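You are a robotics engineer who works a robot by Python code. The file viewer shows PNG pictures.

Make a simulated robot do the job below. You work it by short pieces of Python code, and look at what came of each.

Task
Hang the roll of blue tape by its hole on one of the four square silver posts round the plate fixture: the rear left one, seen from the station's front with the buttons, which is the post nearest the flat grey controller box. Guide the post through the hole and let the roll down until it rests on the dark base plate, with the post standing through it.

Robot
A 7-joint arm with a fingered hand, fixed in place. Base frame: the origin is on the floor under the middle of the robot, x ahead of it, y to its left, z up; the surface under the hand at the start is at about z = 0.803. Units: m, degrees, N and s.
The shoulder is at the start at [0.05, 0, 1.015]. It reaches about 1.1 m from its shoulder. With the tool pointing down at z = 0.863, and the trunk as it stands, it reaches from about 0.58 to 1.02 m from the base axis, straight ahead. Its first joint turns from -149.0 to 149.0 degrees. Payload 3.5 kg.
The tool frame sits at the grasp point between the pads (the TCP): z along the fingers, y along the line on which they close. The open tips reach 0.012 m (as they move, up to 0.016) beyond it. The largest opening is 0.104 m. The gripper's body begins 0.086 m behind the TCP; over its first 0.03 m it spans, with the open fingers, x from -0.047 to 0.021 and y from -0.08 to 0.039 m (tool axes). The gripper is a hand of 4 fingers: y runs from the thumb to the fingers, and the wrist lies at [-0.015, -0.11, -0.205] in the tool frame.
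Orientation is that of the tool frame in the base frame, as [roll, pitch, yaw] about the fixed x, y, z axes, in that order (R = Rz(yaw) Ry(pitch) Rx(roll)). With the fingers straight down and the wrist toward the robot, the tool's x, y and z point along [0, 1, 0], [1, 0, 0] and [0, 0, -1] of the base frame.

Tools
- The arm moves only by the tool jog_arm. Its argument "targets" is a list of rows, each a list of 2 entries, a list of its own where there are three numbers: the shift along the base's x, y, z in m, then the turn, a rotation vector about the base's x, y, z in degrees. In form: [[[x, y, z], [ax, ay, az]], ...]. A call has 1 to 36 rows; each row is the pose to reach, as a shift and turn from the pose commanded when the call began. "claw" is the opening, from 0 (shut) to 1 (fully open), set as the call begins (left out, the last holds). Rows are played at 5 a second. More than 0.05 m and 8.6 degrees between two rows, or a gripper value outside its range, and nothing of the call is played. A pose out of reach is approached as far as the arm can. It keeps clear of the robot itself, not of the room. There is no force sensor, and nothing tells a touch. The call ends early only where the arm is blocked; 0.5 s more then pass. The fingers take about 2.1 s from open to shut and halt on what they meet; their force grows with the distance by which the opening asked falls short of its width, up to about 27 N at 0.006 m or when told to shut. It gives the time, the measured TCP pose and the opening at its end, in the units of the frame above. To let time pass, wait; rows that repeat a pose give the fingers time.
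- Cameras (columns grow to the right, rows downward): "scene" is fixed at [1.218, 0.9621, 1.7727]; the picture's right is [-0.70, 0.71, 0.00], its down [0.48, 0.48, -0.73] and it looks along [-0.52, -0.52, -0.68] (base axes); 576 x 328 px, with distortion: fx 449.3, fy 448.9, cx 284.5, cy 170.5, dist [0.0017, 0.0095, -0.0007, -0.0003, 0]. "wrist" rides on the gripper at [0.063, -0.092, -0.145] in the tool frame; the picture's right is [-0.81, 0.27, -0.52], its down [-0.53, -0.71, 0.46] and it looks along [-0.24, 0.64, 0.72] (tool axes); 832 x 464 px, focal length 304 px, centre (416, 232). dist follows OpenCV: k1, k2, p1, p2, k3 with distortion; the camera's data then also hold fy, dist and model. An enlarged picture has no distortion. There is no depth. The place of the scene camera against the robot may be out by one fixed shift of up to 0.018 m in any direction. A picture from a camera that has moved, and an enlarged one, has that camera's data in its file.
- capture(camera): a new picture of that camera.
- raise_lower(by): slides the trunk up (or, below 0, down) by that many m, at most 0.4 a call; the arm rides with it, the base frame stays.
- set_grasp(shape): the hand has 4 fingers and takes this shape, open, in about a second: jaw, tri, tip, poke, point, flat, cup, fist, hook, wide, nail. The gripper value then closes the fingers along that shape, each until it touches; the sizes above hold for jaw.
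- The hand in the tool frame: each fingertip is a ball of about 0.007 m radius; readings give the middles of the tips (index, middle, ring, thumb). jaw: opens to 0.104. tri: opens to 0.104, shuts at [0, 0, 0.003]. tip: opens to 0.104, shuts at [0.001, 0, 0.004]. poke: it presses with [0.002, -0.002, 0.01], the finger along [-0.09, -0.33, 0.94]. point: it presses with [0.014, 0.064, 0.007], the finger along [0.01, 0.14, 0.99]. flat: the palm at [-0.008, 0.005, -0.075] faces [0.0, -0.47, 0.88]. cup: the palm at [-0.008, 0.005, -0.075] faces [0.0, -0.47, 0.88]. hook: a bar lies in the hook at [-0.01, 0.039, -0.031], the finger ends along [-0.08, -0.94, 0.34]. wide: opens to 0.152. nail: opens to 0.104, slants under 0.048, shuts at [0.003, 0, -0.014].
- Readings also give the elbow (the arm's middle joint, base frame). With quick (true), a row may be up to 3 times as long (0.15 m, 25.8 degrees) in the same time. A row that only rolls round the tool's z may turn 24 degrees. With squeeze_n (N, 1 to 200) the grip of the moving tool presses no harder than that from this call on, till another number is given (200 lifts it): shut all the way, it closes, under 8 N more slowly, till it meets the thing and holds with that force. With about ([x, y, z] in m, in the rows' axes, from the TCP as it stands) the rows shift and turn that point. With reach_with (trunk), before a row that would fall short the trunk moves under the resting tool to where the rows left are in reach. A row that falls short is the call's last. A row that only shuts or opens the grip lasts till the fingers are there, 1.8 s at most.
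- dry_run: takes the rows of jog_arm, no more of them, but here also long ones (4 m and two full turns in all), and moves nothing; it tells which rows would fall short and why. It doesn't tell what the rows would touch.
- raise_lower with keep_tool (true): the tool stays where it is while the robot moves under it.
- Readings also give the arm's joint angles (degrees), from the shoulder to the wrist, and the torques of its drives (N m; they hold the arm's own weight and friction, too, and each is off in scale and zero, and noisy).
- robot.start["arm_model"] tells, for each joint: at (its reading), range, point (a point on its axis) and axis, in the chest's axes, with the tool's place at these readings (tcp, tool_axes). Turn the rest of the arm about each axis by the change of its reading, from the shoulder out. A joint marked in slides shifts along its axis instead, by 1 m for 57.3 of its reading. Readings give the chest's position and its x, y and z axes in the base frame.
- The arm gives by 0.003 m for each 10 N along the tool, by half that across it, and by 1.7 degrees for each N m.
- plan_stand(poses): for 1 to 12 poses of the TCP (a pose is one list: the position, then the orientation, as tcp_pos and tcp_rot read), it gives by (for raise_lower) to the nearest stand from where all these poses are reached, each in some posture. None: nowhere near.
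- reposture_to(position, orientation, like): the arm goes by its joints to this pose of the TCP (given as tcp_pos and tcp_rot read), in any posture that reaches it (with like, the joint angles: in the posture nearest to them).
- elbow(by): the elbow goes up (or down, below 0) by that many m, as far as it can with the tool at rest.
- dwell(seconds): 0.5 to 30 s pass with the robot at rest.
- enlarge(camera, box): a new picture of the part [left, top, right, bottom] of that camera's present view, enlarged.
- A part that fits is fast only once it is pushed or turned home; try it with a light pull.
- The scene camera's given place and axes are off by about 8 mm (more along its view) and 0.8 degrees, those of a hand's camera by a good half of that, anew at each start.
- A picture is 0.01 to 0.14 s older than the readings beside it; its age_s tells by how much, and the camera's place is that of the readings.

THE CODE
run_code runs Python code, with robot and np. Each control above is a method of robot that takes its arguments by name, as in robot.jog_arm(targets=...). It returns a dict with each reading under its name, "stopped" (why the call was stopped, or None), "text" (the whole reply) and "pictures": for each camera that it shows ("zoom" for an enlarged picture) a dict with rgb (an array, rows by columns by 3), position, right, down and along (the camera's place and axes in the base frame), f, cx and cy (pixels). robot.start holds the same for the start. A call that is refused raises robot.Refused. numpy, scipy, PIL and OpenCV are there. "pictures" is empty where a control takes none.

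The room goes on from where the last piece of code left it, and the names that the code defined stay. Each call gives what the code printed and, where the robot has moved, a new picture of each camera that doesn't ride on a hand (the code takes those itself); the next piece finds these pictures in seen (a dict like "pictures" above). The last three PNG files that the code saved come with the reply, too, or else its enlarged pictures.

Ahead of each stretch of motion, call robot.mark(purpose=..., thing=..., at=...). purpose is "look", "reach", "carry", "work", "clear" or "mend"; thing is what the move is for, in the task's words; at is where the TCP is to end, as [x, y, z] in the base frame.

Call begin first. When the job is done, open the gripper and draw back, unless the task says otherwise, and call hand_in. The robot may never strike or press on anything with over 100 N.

Request:
begin()

```text
The code runs in /workdir/runs/start0.
clock: 0.0
tcp_pos: [0.601, 0.2522, 1.0103]
tcp_rot: [-180.0, 0.0, 90.1]
grip_width: 0.1037
shape: jaw
fingertips: [[0.0063, 0.0581, 0.0031], [-0.0111, 0.0586, 0.0043], [-0.0283, 0.0588, -0.0003], [0.0002, -0.0592, 0.0024]]
joint angles: [-28.3, 111.8, 4.5, 3.5, -16.9, -78.7, 26.6]
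joint torques: [0.29, 13.87, 15.87, 6.92, -0.37, 0.81, -0.09]
elbow: [0.4096, 0.1934, 1.1785]
trunk travel left (down, up): [-0.5, 0.21]
chest position: [-0.0006, 0.0007, 1.014]
chest axes: [[1.0, 0.0004, 0.0005], [-0.0004, 1.0, -0.0008], [-0.0005, 0.0008, 1.0]]
at 0 s; pictures: scene
```

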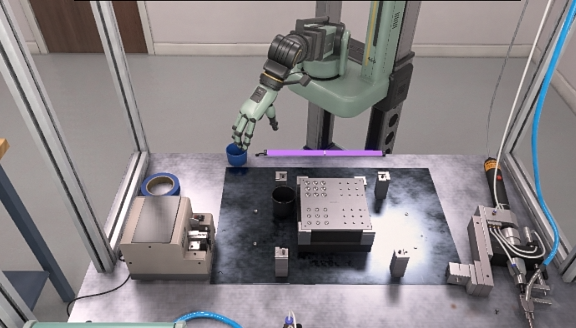

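```python
print(robot.start.keys())
print(robot.start['text'])
print(robot.start['arm_model'])
from PIL import Image
import cv2
def save(p,n):
    Image.fromarray(np.asarray(p['rgb']).astype(np.uint8)).save(n)
def cam(p):
    return {k:v for k,v in p.items() if k!='rgb'}
s=robot.capture(camera='scene')['pictures']['scene'];print(cam(s))
z1=robot.enlarge(camera='scene',box=[100,130,260,290])['pictures']['zoom'];save(z1,'z1.png');print(cam(z1), z1['rgb'].shape)
z2=robot.enlarge(camera='scene',box=[220,140,440,300])['pictures']['zoom'];save(z2,'z2.png');print(cam(z2))
w=robot.capture(camera='wrist')['pictures']['wrist'];save(w,'w.png');print(cam(w))
```

```text
dict_keys(['stopped', 'text', 'clock', 'tcp_pos', 'tcp_rot', 'grip_width', 'shape', 'fingertips', 'joint angles', 'joint torques', 'elbow', 'trunk travel left (down, up)', 'chest position', 'chest axes', 'pictures', 'arm_model'])
clock: 0.0
tcp_pos: [0.601, 0.2522, 1.0103]
tcp_rot: [-180.0, 0.0, 90.1]
grip_width: 0.1037
shape: jaw
fingertips: [[0.0063, 0.0581, 0.0031], [-0.0111, 0.0586, 0.0043], [-0.0283, 0.0588, -0.0003], [0.0002, -0.0592, 0.0024]]
joint angles: [-28.3, 111.8, 4.5, 3.5, -16.9, -78.7, 26.6]
joint torques: [0.29, 13.87, 15.87, 6.92, -0.37, 0.81, -0.09]
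elbow: [0.4096, 0.1934, 1.1785]
trunk travel left (down, up): [-0.5, 0.21]
chest position: [-0.0006, 0.0007, 1.014]
chest axes: [[1.0, 0.0004, 0.0005], [-0.0004, 1.0, -0.0008], [-0.0005, 0.0008, 1.0]]
{'at': [-28.3, 111.8, 4.52, 3.52, -16.89, -78.72, 26.64], 'range': [[-147.0, 147.0], [38.0, 138.0], [0.0, 14.0], [0.0, 14.0], [-164.0, 164.0], [-115.0, 115.0], [-172.0, 172.0]], 'point': [[0.0504, -0.0007, -0.1294], [0.0505, -0.0008, 0.0006], [0.3439, 0.1571, 0.1338], [0.4105, 0.1929, 0.1641], [0.4105, 0.1929, 0.1641], [0.4923, 0.2369, 0.2012], [0.5314, 0.237, 0.1493]], 'axis': [[-0.0005, 0.0008, -1.0], [0.4741, -0.8805, -0.0009], [0.8177, 0.4399, 0.3712], [0.8177, 0.4399, 0.3712], [0.8177, 0.4399, 0.3712], [0.3588, -0.8938, 0.2689], [0.6014, 0.0011, -0.7989]], 'slides': [False, False, True, True, False, False, False], 'tcp': [0.6026, 0.2522, -0.0041], 'tool_axes': [[-0.0006, 1.0, 0.0009], [1.0, 0.0006, -0.0005], [-0.0005, 0.0009, -1.0]]}
{'position': array([1.218 , 0.9621, 1.7727]), 'right': array([-0.7047,  0.7095,  0.    ]), 'down': array([ 0.4824,  0.4792, -0.7333]), 'along': array([-0.5202, -0.5167, -0.68  ]), 'f': 449.3, 'cx': 284.5, 'cy': 170.5, 'fy': 448.9, 'dist': array([ 0.0017,  0.0095, -0.0007, -0.0003,  0.    ]), 'model': 'radial', 'age_s': 0.061}
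{'position': array([1.218 , 0.9621, 1.7727]), 'right': array([-0.7047,  0.7095,  0.    ]), 'down': array([ 0.4824,  0.4792, -0.7333]), 'along': array([-0.5202, -0.5167, -0.68  ]), 'f': 915.7, 'cx': 500.7, 'cy': 82.5, 'age_s': 0.061} (326, 576, 3)
{'position': array([1.218 , 0.9621, 1.7727]), 'right': array([-0.7047,  0.7095,  0.    ]), 'down': array([ 0.4824,  0.4792, -0.7333]), 'along': array([-0.5202, -0.5167, -0.68  ]), 'f': 915.7, 'cx': 195.2, 'cy': 62.1, 'age_s': 0.061}
{'position': array([0.5093, 0.3149, 1.1535]), 'right': array([ 0.2742, -0.8093,  0.5195]), 'down': array([-0.7123, -0.5338, -0.4557]), 'along': array([ 0.646 , -0.2451, -0.7228]), 'f': 304.5, 'cx': 416.0, 'cy': 232.0, 'age_s': 0.026}
at 0 s; pictures: z1.png, z2.png, w.png
```

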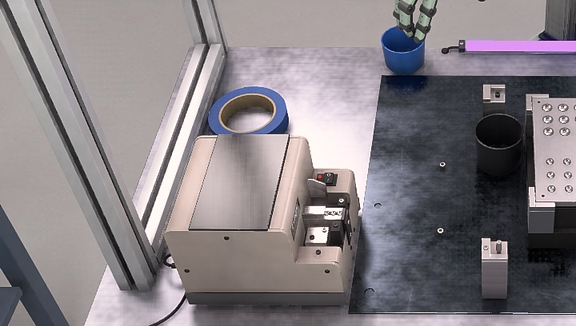

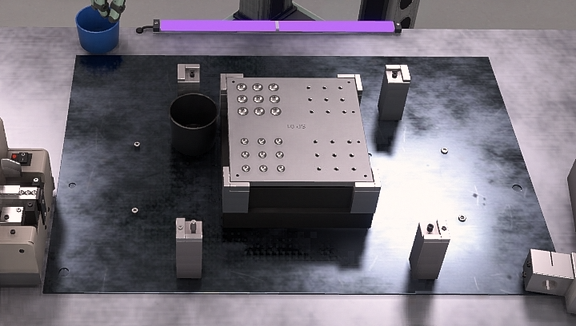

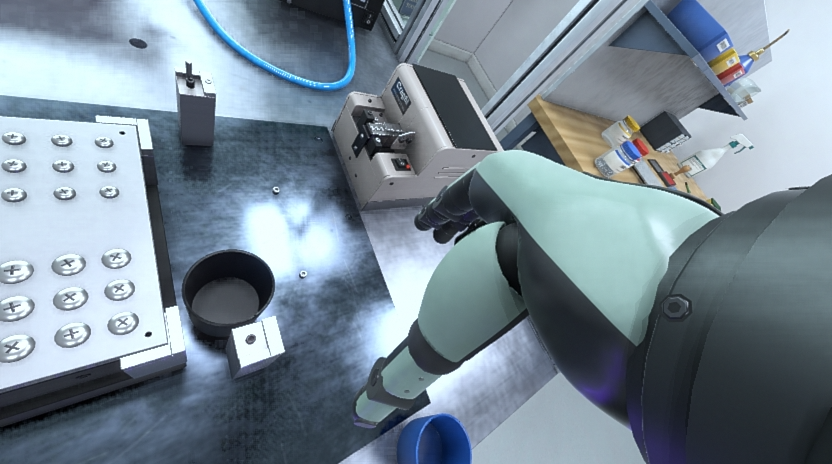

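```python
def zoom(box,n,camera='scene'):
    z=robot.enlarge(camera=camera,box=box)['pictures']['zoom'];save(z,n);return z
za=zoom([0,164,288,328],'za.png')
zb=zoom([288,164,576,328],'zb.png')
zc=zoom([200,100,450,242],'zc.png')
```

```text
at 0 s; pictures: za.png, zb.png, zc.png
```

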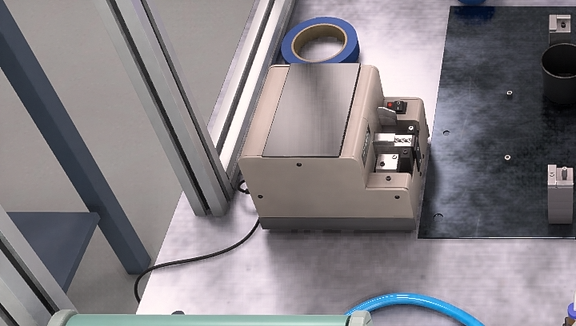

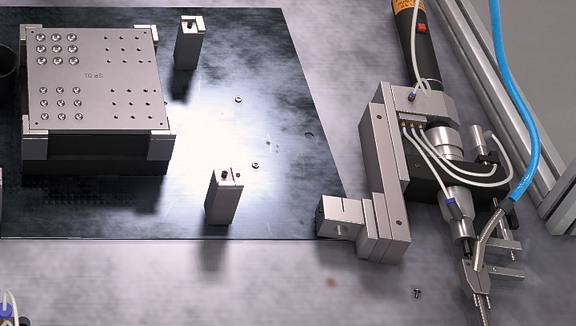

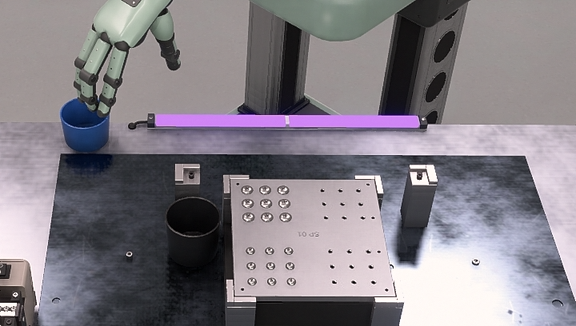

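```python
def ray(p,u,v):
    x=(u-p['cx'])/p['f']; y=(v-p['cy'])/p.get('fy',p['f'])
    if 'dist' in p:
        K=np.array([[p['f'],0,p['cx']],[0,p['fy'],p['cy']],[0,0,1]])
        x,y=cv2.undistortPoints(np.array([[[u,v]]],float),K,np.array(p['dist']))[0,0]
    d=x*np.array(p['right'])+y*np.array(p['down'])+np.array(p['along'])
    return np.array(p['position']),d/np.linalg.norm(d)
def onz(p,u,v,z):
    o,d=ray(p,u,v);return o+d*(z-o[2])/d[2]
def proj(p,X):
    d=np.asarray(X,float)-p['position']
    zz=d@p['along']
    return np.stack([p['cx']+p['f']*(d@p['right'])/zz,p['cy']+p.get('fy',p['f'])*(d@p['down'])/zz],-1)
def tri(*obs):
    A=np.zeros((3,3));b=np.zeros(3);R=[]
    for p,u,v in obs:
        o,d=ray(p,u,v);M=np.eye(3)-np.outer(d,d);A+=M;b+=M@o;R.append((o,M))
    X=np.linalg.solve(A,b)
    return X,[round(float(np.linalg.norm(M@(X-o))),4) for o,M in R]
np.set_printoptions(precision=4,suppress=True)
print('nut1',tri((z2,137,145),(w,303,274)))
print('nut2',tri((z2,135,210.5),(w,276,190)))
print('post FR top hole',tri((z2,192,75),(w,250,339)))
print('post RR base',tri((z2,189,277),(w,197,145)))
print('plate hole',tri((z2,235,80),(w,149,334)), tri((z2,236,175),(w,121,132)))
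for n,u,v in [('tape',160,184),('RL',400,275),('RR',282,275),('FL',382,197),('FR',281,190),('cornerTL',225,167),('cornerTR',430,167),('cornerBL',211,284),('cornerBR',462,284)]:
    print(n,onz(s,u,v,0.803))
zt=zoom([125,160,200,203],'zt.png')
zp=zoom([370,238,440,283],'zp.png')
zw=zoom([130,0,450,180],'zw.png','wrist')
```

```text
nut1 (array([0.6647, 0.3047, 0.8194]), [0.0048, 0.0048])
nut2 (array([0.7431, 0.3862, 0.8183]), [0.0047, 0.0047])
post FR top hole (array([0.5663, 0.3138, 0.8949]), [0.0038, 0.0038])
post RR base (array([0.7541, 0.4947, 0.794 ]), [0.0031, 0.0031])
plate hole (array([0.5411, 0.3675, 0.9054]), [0.0009, 0.0009]) (array([0.6571, 0.4813, 0.8988]), [0.0036, 0.0036])
tape [ 0.7892 -0.003   0.803 ]
RL [0.5466 0.7083 0.803 ]
RR [0.7576 0.4959 0.803 ]
FL [0.3538 0.5138 0.803 ]
FR [0.5454 0.2791 0.803 ]
cornerTL [0.5987 0.0786 0.803 ]
cornerTR [0.1364 0.5442 0.803 ]
cornerBL [0.901  0.3889 0.803 ]
cornerBR [0.46  0.833 0.803]
at 0 s; pictures: zt.png, zp.png, zw.png
```

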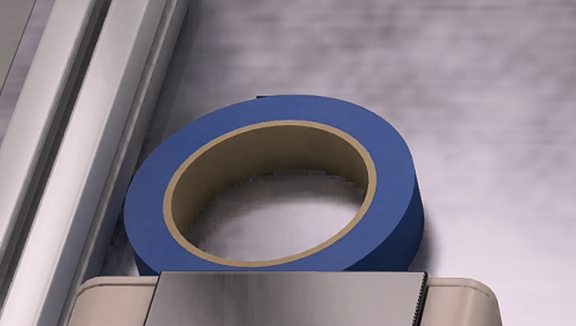

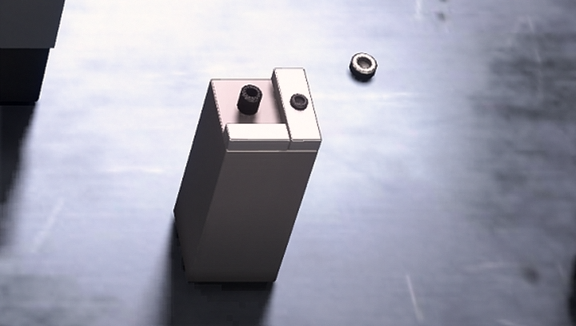

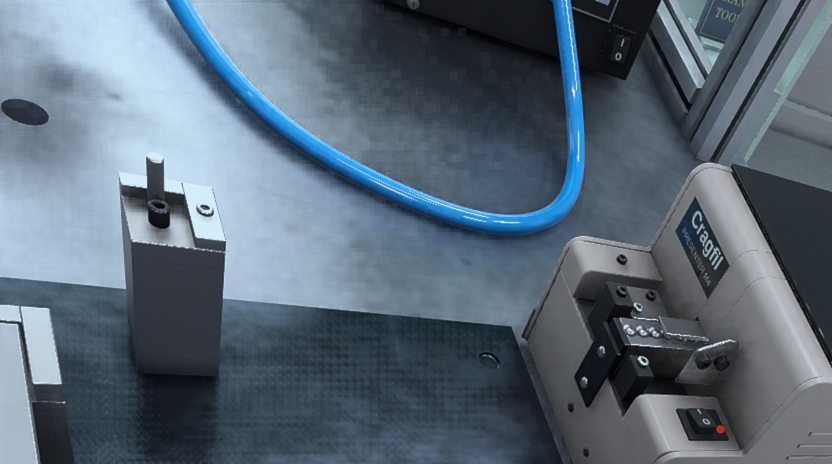

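```python
from scipy.optimize import least_squares
def big(p,n,k=2):
    im=Image.fromarray(p['rgb']).resize((p['rgb'].shape[1]*k,p['rgb'].shape[0]*k),Image.LANCZOS);im.save(n)
big(zt,'zt2.png');big(zp,'zp2.png')
def fitc(P):
    P=np.array(P)[:,:2]
    r=least_squares(lambda q:np.linalg.norm(P-q[:2],axis=1)-q[2],[*P.mean(0),0.04])
    return r.x,np.abs(r.fun).max()
outer=[(125,205),(140,168),(200,118),(300,95),(370,110),(405,140),(415,180),(400,222),(350,265),(138,255)]
inner=[(172,212),(200,165),(250,133),(290,125),(340,135),(368,180),(350,222),(300,255),(245,262),(190,245)]
bot=[(195,220),(230,187),(290,171),(340,177),(360,190)]
for h in [0.82,0.827,0.835]:
    print(h,fitc([onz(zt,u,v,h) for u,v in outer]),fitc([onz(zt,u,v,h) for u,v in inner]))
print(fitc([onz(zt,u,v,0.80) for u,v in bot]))
zq=zoom([110,135,230,235],'zq.png');big(zq,'zq.png')
```

```text
0.82 (array([0.7993, 0.019 , 0.0565]), np.float64(0.0004096093802223866)) (array([0.7992, 0.0201, 0.0382]), np.float64(0.0022212583250380974))
0.827 (array([0.8023, 0.0259, 0.0561]), np.float64(0.0004065997594885906)) (array([0.8023, 0.027 , 0.0379]), np.float64(0.0022049375447093372))
0.835 (array([0.8059, 0.0338, 0.0556]), np.float64(0.0004031601929343348)) (array([0.8058, 0.0349, 0.0376]), np.float64(0.002186285223912246))
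(array([0.8015, 0.0229, 0.0373]), np.float64(0.0004812355055765008))
at 0 s; pictures: zt2.png, zp2.png, zq.png
```

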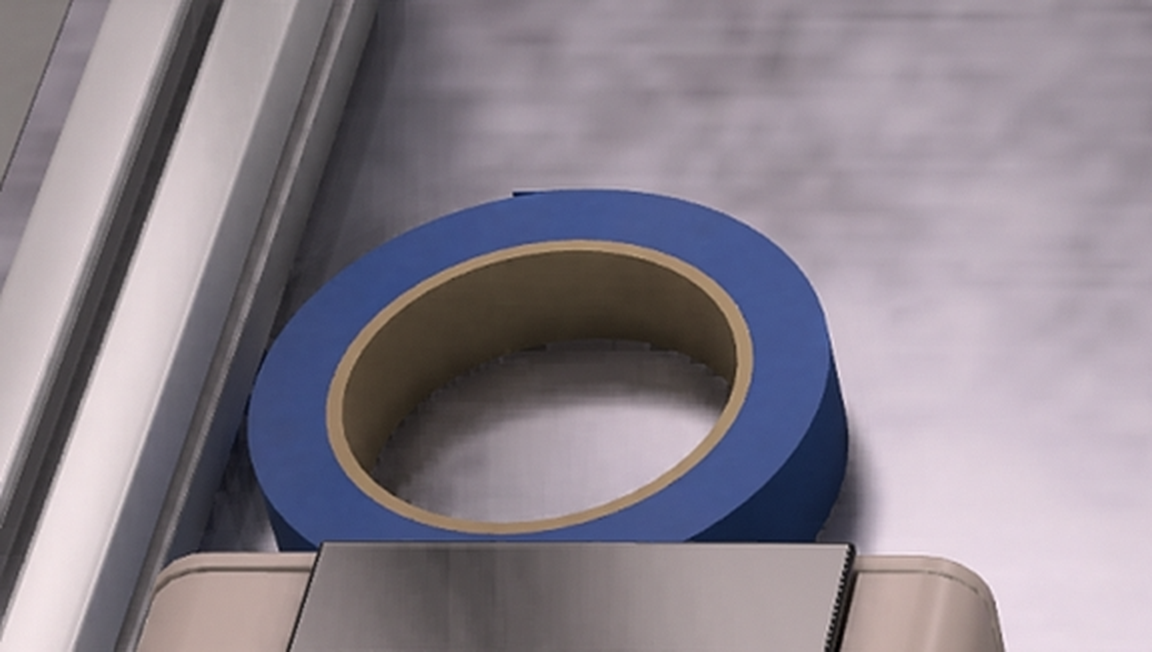

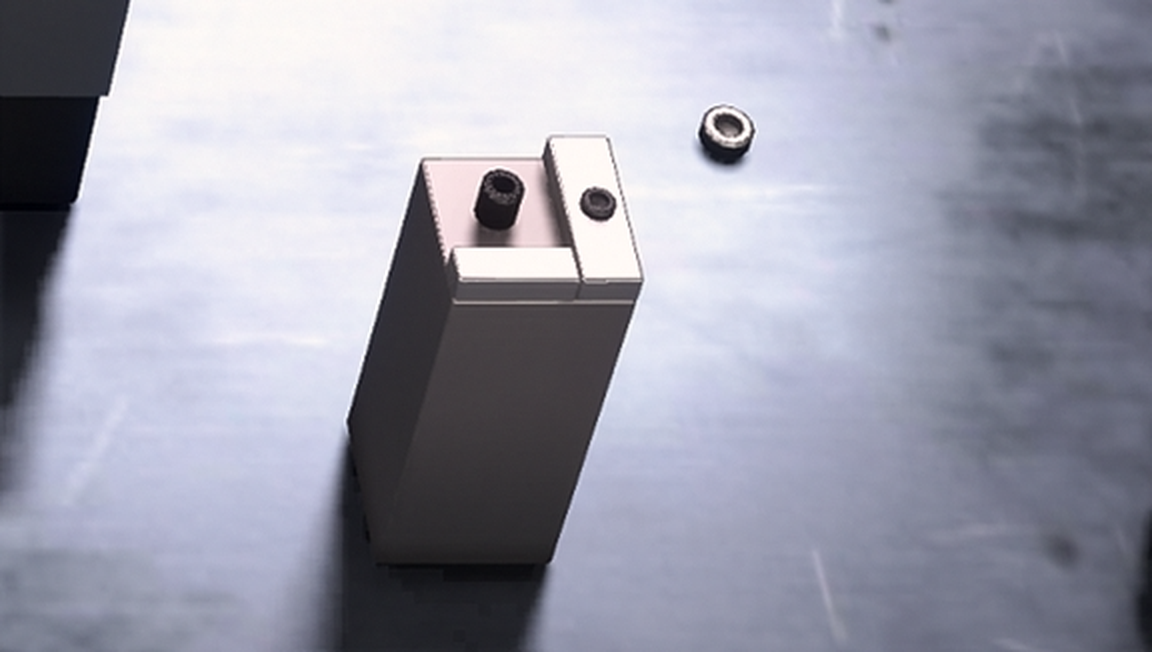

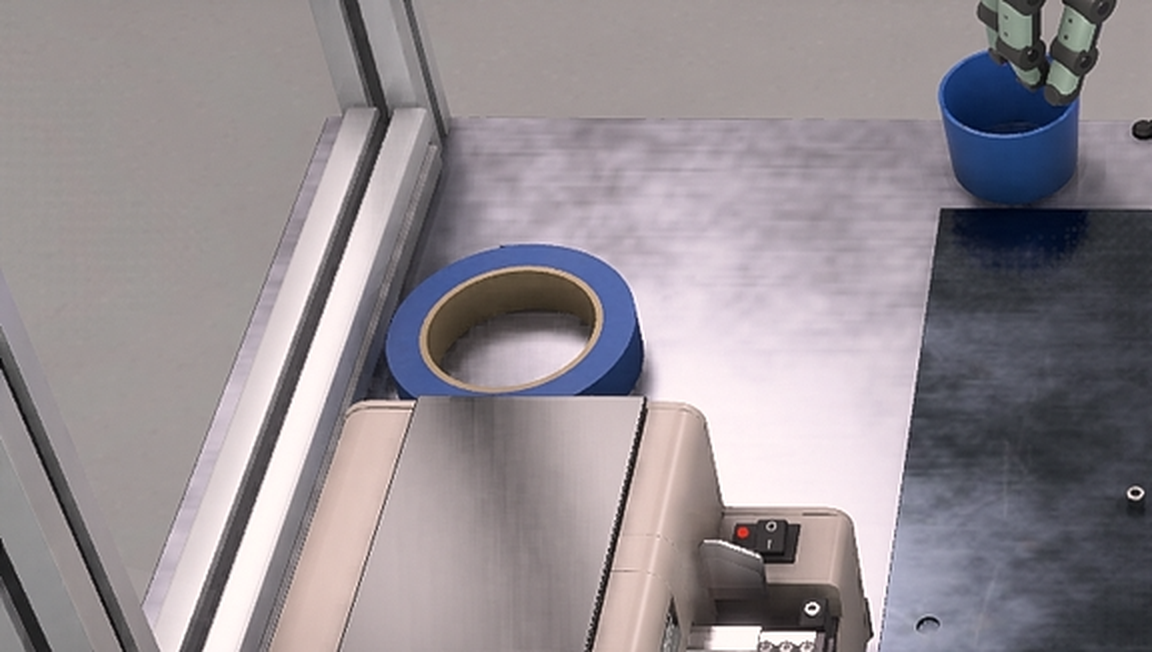

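```python
U=np.array([-0.7047,0.7095,0]);V=np.array([0.7095,0.7047,0])
def uv(X): return np.array([X@U,X@V,X[2]])
zb0=0.803
B=[onz(zp,u/2,v/2,zb0) for u,v in [(376,563),(552,562),(348,422)]]
print('post base',B,[uv(b) for b in B])
def height(p,u,v,XY):
    o,d=ray(p,u,v);t=((XY[:2]-o[:2])@d[:2])/(d[:2]@d[:2]);return o+t*d
print(height(zp,451/2,303/2,B[0]),height(zp,637/2,302/2,B[1]),height(zp,643/2,280/2,B[1]),height(zp,422/2,159/2,B[2]))
print('post centre',(B[1]+B[2])/2,uv((B[1]+B[2])/2))
print('nut',uv(onz(zp,727/2,140/2,zb0+0.003)),uv(onz(z2,444,151,zb0+0.003)))
print('fixture corner base',uv(onz(zp,76/2,203/2,zb0)),uv(onz(z2,222,227,zb0)))
print('fixture top', [uv(onz(z2,u,v,0.895)) for u,v in [(381,187),(223,187),(361,74),(220,74)]])
print('tape',uv(np.array([0.8015,0.023,0.8])))
print('upright',onz(zq,448/2,135/2,0.8),uv(onz(zq,448/2,135/2,0.8)))
print('rail foot',uv(onz(zq,365/2,385/2,0.8)))
pb=onz(za,417,230,0.8);print('presenter rear corner',uv(pb),uv(onz(za,262,230,0.8)))
for h in [0.92,0.94,0.96]:print(h,[uv(onz(zq,u/2,v/2,h)) for u,v in [(350,402),(700,402)]],uv(onz(za,262,157,h)))
print('presenter wrist',[uv(onz(w,u,v,0.8)) for u,v in [(362,211),(420,206),(330,130)]])
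print('cup',onz(zq,1015/2,165/2,0.8),uv(onz(zq,1015/2,165/2,0.8)))
zh=zoom([215,10,375,170],'zh.png');big(zh,'zh.png')
zh2=zoom([222,85,302,160],'zh2.png');big(zh2,'zh2.png')
from scipy.spatial.transform import Rotation as Ro
def Rm(r): return Ro.from_euler('xyz',r['tcp_rot'],degrees=True).as_matrix()
def tips(r): return np.array(r['tcp_pos'])+np.array(r['fingertips'])@Rm(r).T
print(proj(zh2,tips(robot.start))*2, proj(w,tips(robot.start)))
```

```text
post base [array([0.5668, 0.6956, 0.803 ]), array([0.545 , 0.7173, 0.803 ]), array([0.5459, 0.6751, 0.803 ])] [array([0.0941, 0.8924, 0.803 ]), array([0.1248, 0.8922, 0.803 ]), array([0.0943, 0.863 , 0.803 ])]
[0.5667 0.6959 0.8788] [0.5448 0.7177 0.8789] [0.5449 0.7176 0.8849] [0.5457 0.6755 0.8793]
post centre [0.5455 0.6962 0.803 ] [0.1096 0.8776 0.803 ]
nut [0.1738 0.8032 0.806 ] [0.1739 0.6836 0.806 ]
fixture corner base [0.0527 0.8152 0.803 ] [-0.1408  0.8128  0.803 ]
fixture top [array([0.0526, 0.8215, 0.895 ]), array([-0.1416,  0.8215,  0.895 ]), array([0.0547, 0.6201, 0.895 ]), array([-0.1413,  0.6201,  0.895 ])]
tape [-0.5485  0.5849  0.8   ]
upright [ 0.7347 -0.1415  0.8   ] [-0.6181  0.4216  0.8   ]
rail foot [-0.618   0.5978  0.8   ]
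presenter rear corner [-0.3652  0.8986  0.8   ] [-0.5619  0.8986  0.8   ]
0.92 [array([-0.5672,  0.7238,  0.92  ]), array([-0.4262,  0.7238,  0.92  ])] [-0.5397  0.8762  0.92  ]
0.94 [array([-0.558,  0.743,  0.94 ]), array([-0.4203,  0.743 ,  0.94  ])] [-0.5312  0.8918  0.94  ]
0.96 [array([-0.5488,  0.7622,  0.96  ]), array([-0.4144,  0.7622,  0.96  ])] [-0.5226  0.9075  0.96  ]
presenter wrist [array([-0.3618,  0.7696,  0.8   ]), array([-0.4747,  0.7691,  0.8   ]), array([-0.3592,  0.922 ,  0.8   ])]
cup [0.5474 0.0796 0.8   ] [-0.3293  0.4445  0.8   ]
[[421.1302 592.9547]
 [381.9698 570.3994]
 [343.1956 533.4306]
 [685.912  411.01  ]] [[430.9664 217.9601]
 [449.2736 231.2904]
 [471.4924 240.7518]
 [381.4527 396.7861]]
at 0 s; pictures: zh.png, zh2.png
```

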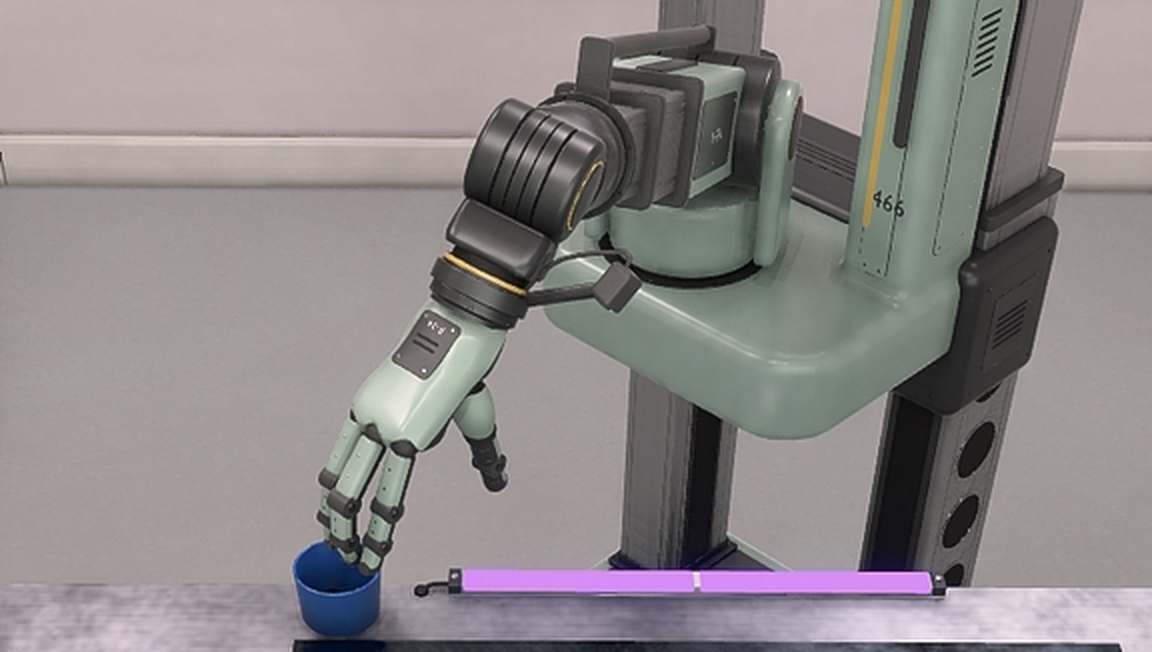

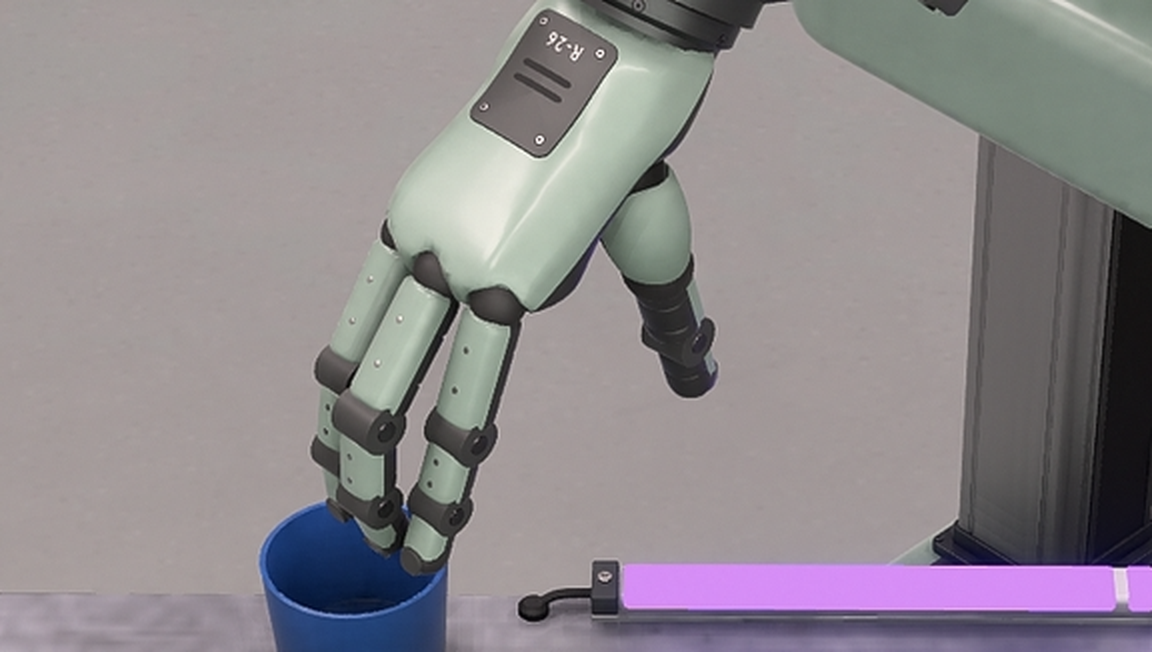

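```python
T0=tips(robot.start)
# offset of the scene camera from the fingertips
for k,(u,v) in {0:(425,550),3:(690,370)}.items():
    o,d=ray(zh2,u/2,v/2);e=(T0[k]-o)-((T0[k]-o)@d)*d;print(k,e)
off=e.copy()
def shifted(p,off):
    q=dict(p);q['position']=np.array(p['position'])+off;return q
ztc=shifted(zt,off)
print(fitc([onz(ztc,u,v,0.824) for u,v in outer]),fitc([onz(ztc,u,v,0.80) for u,v in bot]))
print('nuts',tri((shifted(z2,off),137,145),(w,303,274)),tri((shifted(z2,off),135,210.5),(w,276,190)))
zpc=shifted(zp,off)
B=[onz(zpc,u/2,v/2,0.803) for u,v in [(376,563),(552,562),(348,422)]];print('post',(B[1]+B[2])/2)
def Rtool(psi): return Ro.from_euler('xyz',[180,0,90+psi],degrees=True)
cmd_p=np.array(robot.start['tcp_pos']);cmd_R=Ro.from_euler('xyz',robot.start['tcp_rot'],degrees=True)
def row(p,R): return [list(map(float,np.array(p)-cmd_p)),list(map(float,(R*cmd_R.inv()).as_rotvec(degrees=True)))]
r=robot.dry_run(targets=[row([0.81,0.04,0.93],Rtool(40)),row([0.81,0.04,0.815],Rtool(40)),row([0.81,0.04,0.97],Rtool(40)),row([0.558,0.71,0.97],Rtool(45)),row([0.558,0.71,0.818],Rtool(45))])
print(r['text'])
```

```text
0 [ 0.0067  0.005  -0.0097]
3 [ 0.0065  0.0046 -0.0102]
(array([0.8119, 0.0376, 0.0557]), np.float64(0.0004035141055208566)) (array([0.8124, 0.0373, 0.0369]), np.float64(0.0004762005937294367))
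nuts (array([0.6699, 0.3056, 0.806 ]), [0.0034, 0.0034]) (array([0.7498, 0.3894, 0.8076]), [0.0036, 0.0036])
post [0.559  0.7035 0.803 ]
every row is in reach
fingertips at the last pose, as now bent (base frame): [[0.596, 0.756, 0.815], [0.609, 0.745, 0.814], [0.621, 0.733, 0.818], [0.517, 0.669, 0.816]]
at 0 s; pictures: scene
```

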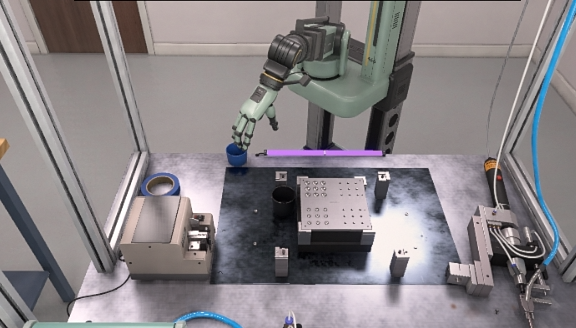

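```python
from scipy.interpolate import CubicSpline
def path(points,R1,step=0.035,nmin=3,rot_span=(0,1)):
    P=np.vstack([cmd_p,np.array(points,float)])
    t=np.r_[0,np.cumsum(np.linalg.norm(np.diff(P,axis=0),axis=1))]
    L=t[-1]
    cs=CubicSpline(t,P,bc_type='natural') if len(P)>2 else (lambda x:P[0]+(P[1]-P[0])*x/L)
    rv=(R1*cmd_R.inv()).as_rotvec(degrees=True)
    n=max(nmin,int(np.ceil(1.35*L/step)),int(np.ceil(1.5*np.linalg.norm(rv)/7)))
    tt=np.linspace(0,1,401);vel=np.clip(np.minimum(tt,1-tt)/0.25,0,1);vel=vel*vel*(3-2*vel)+0.05
    S=np.r_[0,np.cumsum((vel[1:]+vel[:-1])/2)];S/=S[-1]
    rows=[]
    for i in range(1,n+1):
        a=np.interp(i/n,tt,S);b=np.clip((a-rot_span[0])/(rot_span[1]-rot_span[0]),0,1)
        rows.append([list(map(float,cs(a*L)-cmd_p)),list(map(float,rv*b))])
    return rows
def go(rows,**kw):
    global cmd_p,cmd_R
    r=robot.jog_arm(targets=rows,**kw)
    cmd_p=cmd_p+np.array(rows[-1][0]);cmd_R=Ro.from_rotvec(rows[-1][1],degrees=True)*cmd_R
    print(r['text']);print('cmd',cmd_p,'stopped',r['stopped'])
    return r
robot.mark(purpose='reach',thing='roll of blue tape',at=[0.809,0.041,0.815])
rw=robot.set_grasp(shape='wide');print(rw['text'])
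r1=go(path([[0.72,0.135,0.985],[0.809,0.041,0.905]],Rtool(40),rot_span=(0,0.85)),claw=0.9)
w1=robot.capture(camera='wrist')['pictures']['wrist'];save(w1,'w1.png')
s1=zoom([110,70,270,230],'s1.png');big(s1,'s1.png')
```

```text
clock: 0.9
tcp_pos: [0.6013, 0.2521, 1.0108]
tcp_rot: [179.9, 0.1, 90.0]
grip_width: 0.1473
shape: wide
fingertips: [[0.0064, 0.0823, -0.0123], [-0.0108, 0.0806, -0.0123], [-0.0286, 0.0797, -0.0141], [0.001, -0.0836, -0.0139]]
joint angles: [-28.3, 111.8, 4.5, 3.5, -16.9, -78.7, 26.6]
joint torques: [-0.58, 14.29, 15.9, 6.56, -0.4, 0.88, -0.25]
elbow: [0.4115, 0.1939, 1.18]
trunk travel left (down, up): [-0.5, 0.21]
chest position: [-0.0006, 0.0007, 1.014]
chest axes: [[1.0, 0.0, 0.0005], [0.0, 1.0, -0.0008], [-0.0005, 0.0008, 1.0]]
clock: 4.0
tcp_pos: [0.8111, 0.0432, 0.9036]
tcp_rot: [-179.8, 0.0, 130.0]
grip_width: 0.1368
shape: wide
fingertips: [[0.0064, 0.0749, -0.0082], [-0.0117, 0.0756, -0.0067], [-0.0277, 0.0763, -0.0113], [-0.0003, -0.076, -0.0085]]
joint angles: [3.3, 97.9, 8.9, 8.0, 25.8, -71.3, -45.8]
joint torques: [0.4, 19.12, 5.89, 1.04, 0.32, 0.76, -0.36]
elbow: [0.6388, -0.0342, 1.0956]
joints allow a turn about the tool's z of: [150.0, -40.0]
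trunk travel left (down, up): [-0.5, 0.21]
chest position: [-0.0002, 0.0003, 1.014]
chest axes: [[1.0, 0.0, 0.0001], [0.0, 1.0, -0.0004], [-0.0001, 0.0004, 1.0]]
cmd [0.809 0.041 0.905] stopped None
at 4 s; pictures: scene, w1.png, s1.png
```

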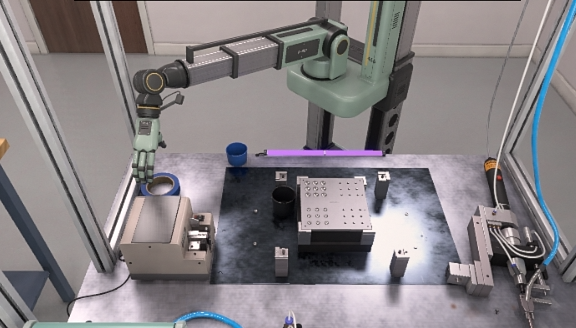

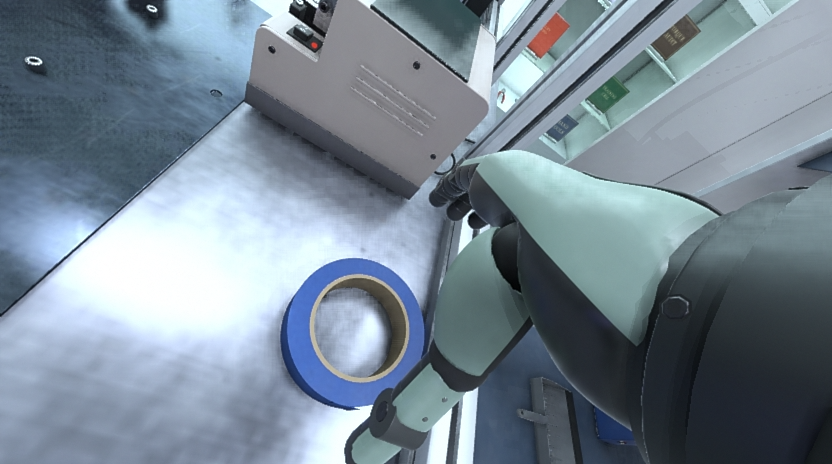

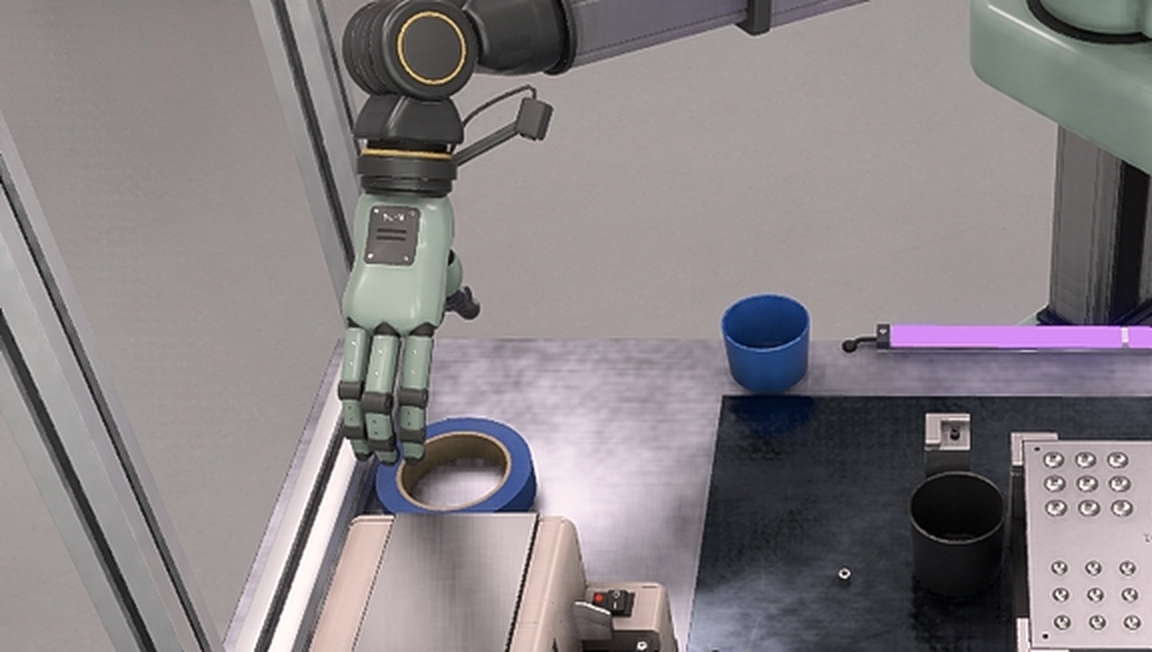

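```python
wz=zoom([230,245,480,420],'wz.png','wrist');print(cam(wz),wz['rgb'].shape)
wf=zoom([400,150,530,250],'wf.png','wrist');print(proj(wf,tips(r1)))
sf=zoom([125,135,200,200],'sf.png');big(sf,'sf.png');print(proj(sf,tips(r1))*2,proj(shifted(sf,off),tips(r1))*2)
print(proj(w1,tips(r1)))
```

```text
{'position': array([0.7004, 0.0307, 1.0486]), 'right': array([ 0.7328, -0.4433,  0.5162]), 'down': array([-0.2047, -0.8671, -0.4541]), 'along': array([ 0.6489,  0.2271, -0.7262]), 'f': 807.4, 'cx': 577.7, 'cy': -34.5, 'age_s': 0.025} (464, 832, 3)
[[ 318.8184  200.1913]
 [ 403.1942  266.1456]
 [ 498.6463  303.398 ]
 [  13.1393 1317.5602]]
[[446.5263 526.6867]
 [381.3559 528.4604]
 [318.8781 514.7479]
 [579.078  161.669 ]] [[450.0099 479.4689]
 [384.7709 481.3074]
 [322.2391 467.4779]
 [582.3918 118.0432]]
[[444.0619 193.1437]
 [462.2448 207.3568]
 [482.8146 215.3846]
 [378.1884 433.9355]]
at 4 s; pictures: wz.png, wf.png, sf.png
```

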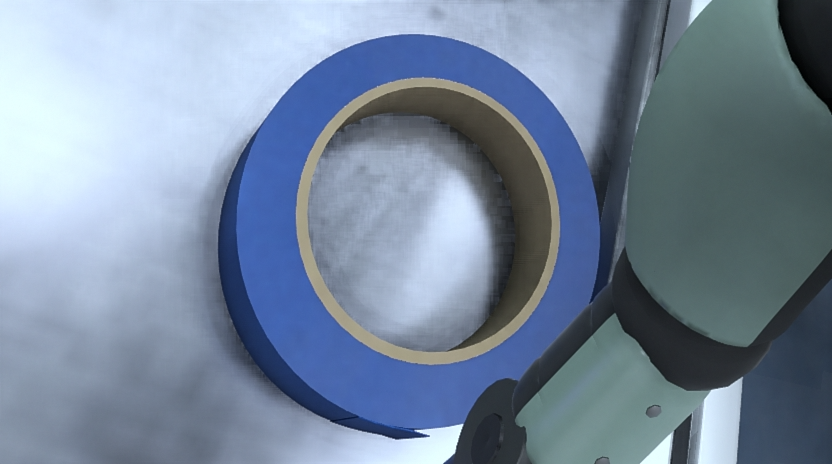

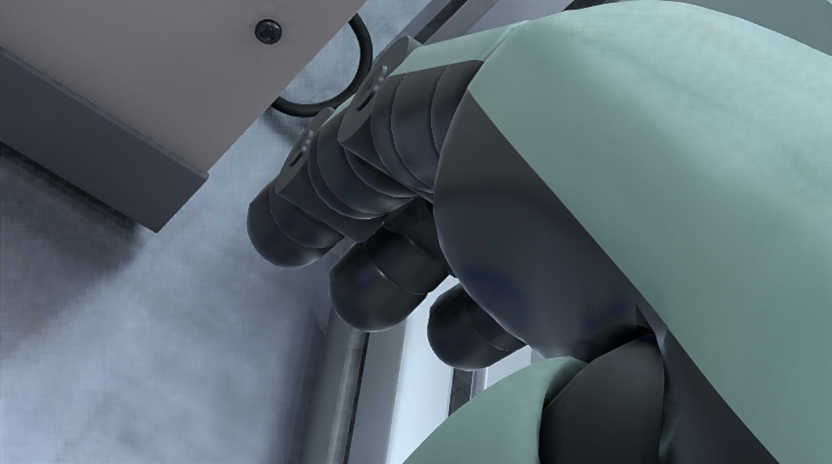

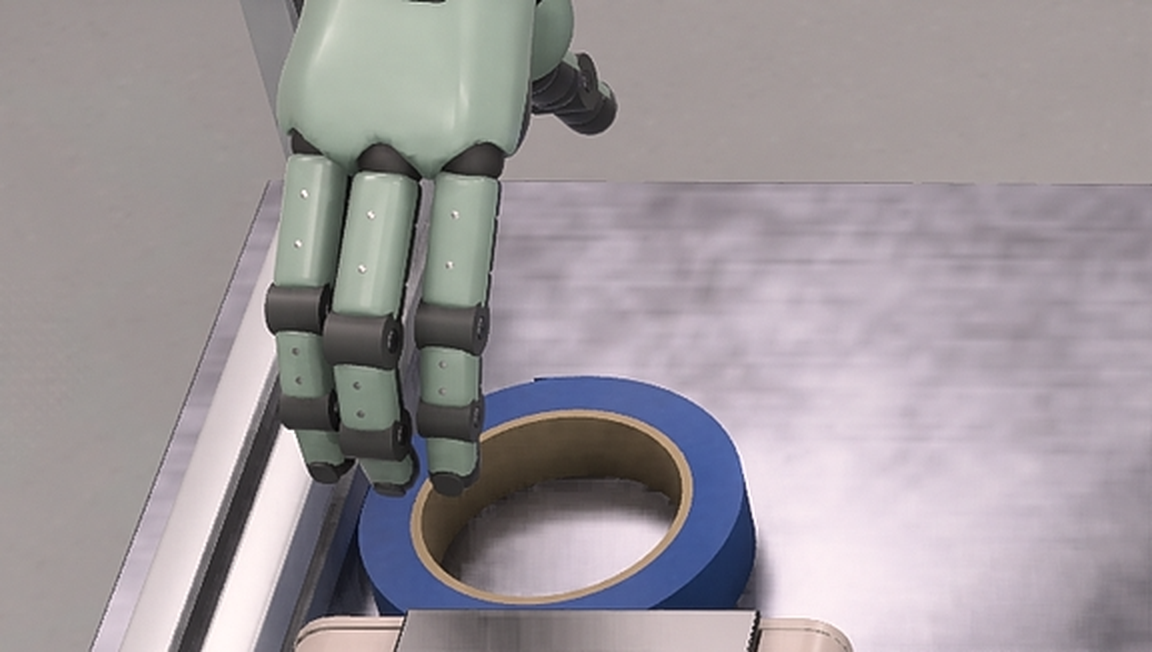

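```python
def crop(p,box,n,k=8):
    im=Image.fromarray(p['rgb']).crop(box);im=im.resize((im.width*k,im.height*k),Image.BICUBIC);im.save(n)
wt=zoom([320,380,440,464],'wt.png','wrist');print(proj(wt,tips(r1))[3])
crop(w,(330,360,430,440),'c1.png')
wn=zoom([0,0,340,130],'wn.png','wrist')
# rim points by colour
def rims(p):
    im=p['rgb'].astype(int)
    tan=((im[...,0]-im[...,2])>8)&(im[...,0]>110)
    return tan
m=rims(wz).astype(np.uint8)
n,lab,st,_=cv2.connectedComponentsWithStats(m);k=1+np.argmax(st[1:,4]);mm=(lab==k).astype(np.uint8)
cs_,h_=cv2.findContours(mm,cv2.RETR_CCOMP,cv2.CHAIN_APPROX_NONE);cs_=sorted(cs_,key=len)[::-1]
core_w=cs_[0][::12,0,:].astype(float);print([len(c) for c in cs_[:3]],cv2.fitEllipse(cs_[0]))
print(fitc([onz(wz,u,v,0.824) for u,v in core_w]))
```

```text
[406.0111 298.0857]
[771, 723] ((427.4718933105469, 220.6525421142578), (259.992431640625, 284.763916015625), 168.53594970703125)
(array([0.809 , 0.0405, 0.0403]), np.float64(0.00016556758418944523))
at 4 s; pictures: wt.png, c1.png, wn.png
```

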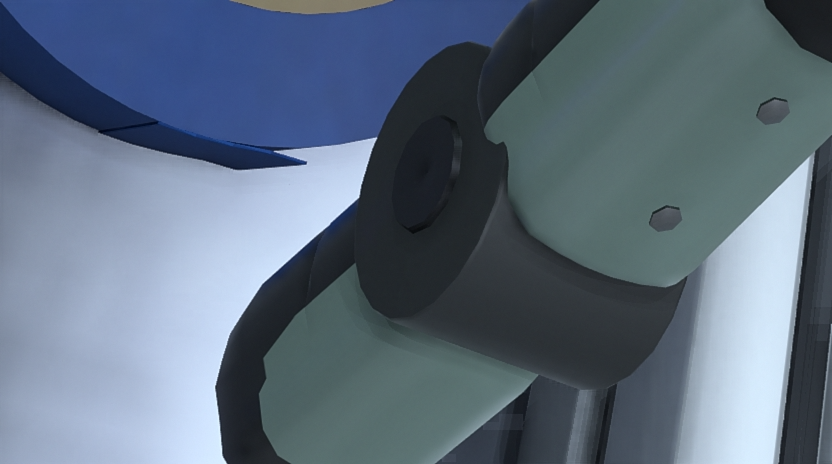

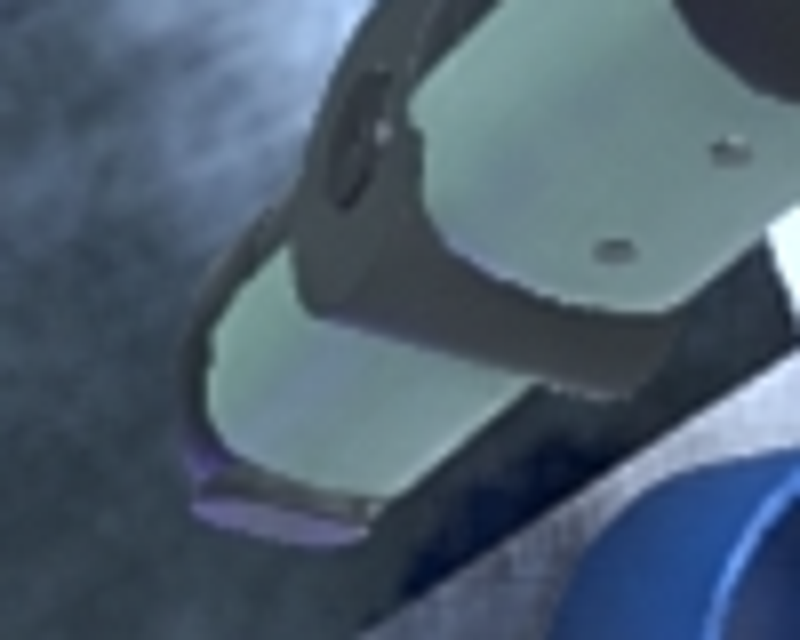

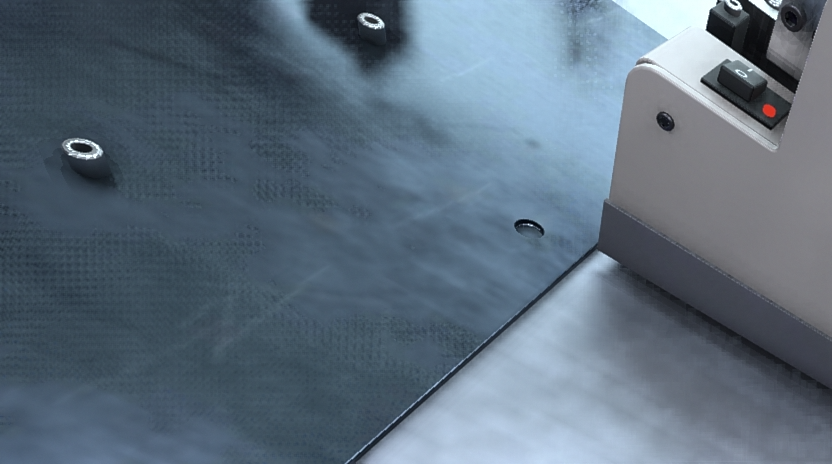

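```python
def corrS(p,q):
    c=dict(p);R=Ro.from_rotvec(q[3:6]).as_matrix()
    c['position']=np.array(p['position'])+q[:3]
    for k in('right','down','along'):c[k]=R@np.array(p[k])
    return c
def corrW(p,q):
    c=dict(p);A=np.stack([p['right'],p['down'],p['along']],1);A2=A@Ro.from_rotvec(q[3:6]).as_matrix()
    c['position']=np.array(p['position'])+A@q[:3]
    c['right'],c['down'],c['along']=A2.T
    return c
T1=tips(r1)
fixed=[('s',zh2,425/2,550/2,T0[0]),('s',zh2,690/2,370/2,T0[3]),('s',sf,226,235,T1[0]),('s',sf,195,235,T1[1]),('s',sf,163,229,T1[2]),('s',sf,296,54,T1[3]),
 ('w',wf,288,226,T1[0]),('w',wf,373,290,T1[1]),('w',wf,468,330,T1[2]),('w',w,369,411,T0[3])]
marks={'nut1':[('s',zq,1135/2,492/2),('w',w,303,273.5),('w',wn,82,149)],
 'nut2':[('s',z2,135,210.3),('w',w,276,189.5),('w',wn,371,20)],
 'hole1':[('s',zq,927/2,624/2),('w',wn,529,228)],
 'hole2':[('s',z1,369,293),('w',zw,489,360)],
 'red':[('s',zq,743/2,532/2),('w',wn,769,110),('w',zw,720,429)],
 'ph1':[('s',z2,235,80),('w',w,149,334)],'ph2':[('s',z2,236,175),('w',w,121,132)]}
core_s=[(u/2,v/2) for u,v in [(327,415),(752,345),(580,240),(500,535),(400,310),(690,468)]]
def CC(k,p,x): return corrS(p,x[:6]) if k=='s' else corrW(p,x[6:12])
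def perp(c,u,v,X):
    o,d=ray(c,u,v);e=X-o;return e-(e@d)*d
def resid(x):
    R=[x[:3]/0.011,x[3:6]/np.radians(0.6),x[6:9]/0.004,x[9:12]/np.radians(0.4)]
    for k,p,u,v,X in fixed:R.append(perp(CC(k,p,x),u,v,X)/0.0012)
    for i,(n,ob) in enumerate(marks.items()):
        X=x[16+3*i:19+3*i]
        for k,p,u,v in ob:R.append(perp(CC(k,p,x),u,v,X)/0.001)
        if n.startswith('hole'):R.append([(X[2]-0.803)/0.002])
    cx,cy,cz,rr=x[12:16]
    c=CC('w',wz,x);R.append([(np.linalg.norm(onz(c,u,v,cz)[:2]-[cx,cy])-rr)/0.002 for u,v in core_w[::4]])
    c=CC('s',zt,x);R.append([(np.linalg.norm(onz(c,u,v,cz)[:2]-[cx,cy])-rr)/0.002 for u,v in core_s])
    return np.concatenate(R)
x0=np.r_[off,np.zeros(9),0.81,0.04,0.824,0.04,np.concatenate([tri(*[(p,u,v) for k,p,u,v in ob])[0] for ob in marks.values()])]
sol=least_squares(resid,x0,x_scale=0.01);xc=sol.x
print(sol.cost,xc[:3],np.degrees(xc[3:6]),xc[6:9],np.degrees(xc[9:12]));print('roll',xc[12:16]);print(dict(zip(marks,xc[16:].reshape(-1,3))))
wzc=CC('w',wz,xc)
print('outer',fitc([onz(wzc,u,v,xc[14]) for u,v in [(237,225),(410,34),(600,240),(420,429),(260,125),(560,120)]]))
for h in(0.797,0.80,0.803):print(h,'bottom',fitc([onz(wzc,u,v,h) for u,v in [(218,245),(235,330),(300,405),(226,185)]]),fitc([onz(CC('s',zt,xc),u,v,h) for u,v in bot]))
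zpc=CC('s',zp,xc);B=[onz(zpc,u/2,v/2,0.803) for u,v in [(376,563),(552,562),(348,422)]];print('post',(B[1]+B[2])/2, height(zpc,643/2,280/2,B[1]))
```

```text
6.723534911364932 [ 0.      0.0071 -0.0015] [ 0.3209 -0.2402  0.4335] [ 0.0048 -0.0048  0.0022] [-0.1839  0.0535 -0.0951]
roll [0.8159 0.0423 0.825  0.0406]
{'nut1': array([0.673 , 0.3054, 0.8103]), 'nut2': array([0.753 , 0.3895, 0.8101]), 'hole1': array([0.7817, 0.2944, 0.8041]), 'hole2': array([0.8771, 0.3946, 0.8034]), 'red': array([0.8432, 0.267 , 0.8909]), 'ph1': array([0.5471, 0.3697, 0.8929]), 'ph2': array([0.6662, 0.4869, 0.8917])}
outer (array([0.8155, 0.042 , 0.0559]), np.float64(0.0010082536675079384))
0.797 bottom (array([0.8183, 0.0424, 0.0577]), np.float64(0.00023136064784973903)) (array([0.8152, 0.0379, 0.0372]), np.float64(0.00048457389960197134))
0.8 bottom (array([0.817 , 0.0423, 0.057 ]), np.float64(0.00022863508962539525)) (array([0.8164, 0.0407, 0.0371]), np.float64(0.0004830816687061146))
0.803 bottom (array([0.8156, 0.0422, 0.0563]), np.float64(0.00022590953154894705)) (array([0.8177, 0.0436, 0.037 ]), np.float64(0.000481589437324674))
post [0.5555 0.7052 0.803 ] [0.5548 0.7262 0.8851]
at 4 s; pictures: none, as the robot has not moved
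```

```python
robot.mark(purpose='reach',thing='roll of blue tape',at=[0.8125,0.0458,0.8165])
tgt=cmd_p+np.array([0.8125,0.0458,0.8165])-np.array(r1['tcp_pos'])
r2=go(path([tgt],cmd_R,step=0.022))
w2=robot.capture(camera='wrist')['pictures']['wrist'];save(w2,'w2.png')
print(tips(r2))
assert r2['stopped'] is None and np.linalg.norm(np.array(r2['tcp_pos'])-[0.8125,0.0458,0.8165])<0.004
r3=go([[[0,0,0],[0,0,0]]],claw=0.6,squeeze_n=16)
print(tips(r3))
w3=robot.capture(camera='wrist')['pictures']['wrist'];save(w3,'w3.png')
s3=zoom([115,120,205,210],'s3.png');big(s3,'s3.png')
```

```text
clock: 5.6
tcp_pos: [0.8115, 0.0467, 0.8173]
tcp_rot: [-179.8, 0.0, 130.0]
grip_width: 0.1368
shape: wide
fingertips: [[0.0064, 0.0749, -0.0082], [-0.0117, 0.0756, -0.0067], [-0.0277, 0.0763, -0.0113], [-0.0003, -0.076, -0.0085]]
joint angles: [3.1, 90.7, 8.7, 7.8, 26.9, -64.7, -49.0]
joint torques: [-0.61, 18.48, -0.55, -2.55, 0.28, 0.7, -0.15]
elbow: [0.6389, -0.0332, 1.0218]
joints allow a turn about the tool's z of: [160.0, -90.0]
trunk travel left (down, up): [-0.5, 0.21]
chest position: [-0.0002, 0.0003, 1.014]
chest axes: [[1.0, 0.0, 0.0001], [0.0, 1.0, -0.0004], [-0.0001, 0.0004, 1.0]]
cmd [0.8104 0.0436 0.8179] stopped None
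[[ 0.8648  0.0998  0.8252]
 [ 0.877   0.0863  0.8237]
 [ 0.8878  0.0746  0.8283]
 [ 0.7535 -0.0024  0.8261]]
clock: 10.6
tcp_pos: [0.8112, 0.0469, 0.8173]
tcp_rot: [-179.8, 0.0, 130.0]
grip_width: 0.0916
shape: wide
fingertips: [[0.0053, 0.0532, 0.0043], [-0.0109, 0.0522, 0.0039], [-0.0268, 0.0532, -0.0003], [0.0001, -0.0542, 0.0025]]
joint angles: [3.1, 90.7, 8.7, 7.8, 26.9, -64.7, -49.0]
joint torques: [-0.16, 18.93, -0.36, -1.17, 0.36, 0.62, -0.28]
elbow: [0.6365, -0.0325, 1.0189]
joints allow a turn about the tool's z of: [160.0, -90.0]
trunk travel left (down, up): [-0.5, 0.21]
chest position: [-0.0002, 0.0003, 1.014]
chest axes: [[1.0, 0.0, 0.0001], [0.0, 1.0, -0.0004], [-0.0001, 0.0004, 1.0]]
cmd [0.8104 0.0436 0.8179] stopped None
[[0.8485 0.0851 0.8128]
 [0.8582 0.0721 0.8132]
 [0.8692 0.0606 0.8174]
 [0.7696 0.0121 0.815 ]]
at 11 s; pictures: scene, w2.png, w3.png, s3.png
```

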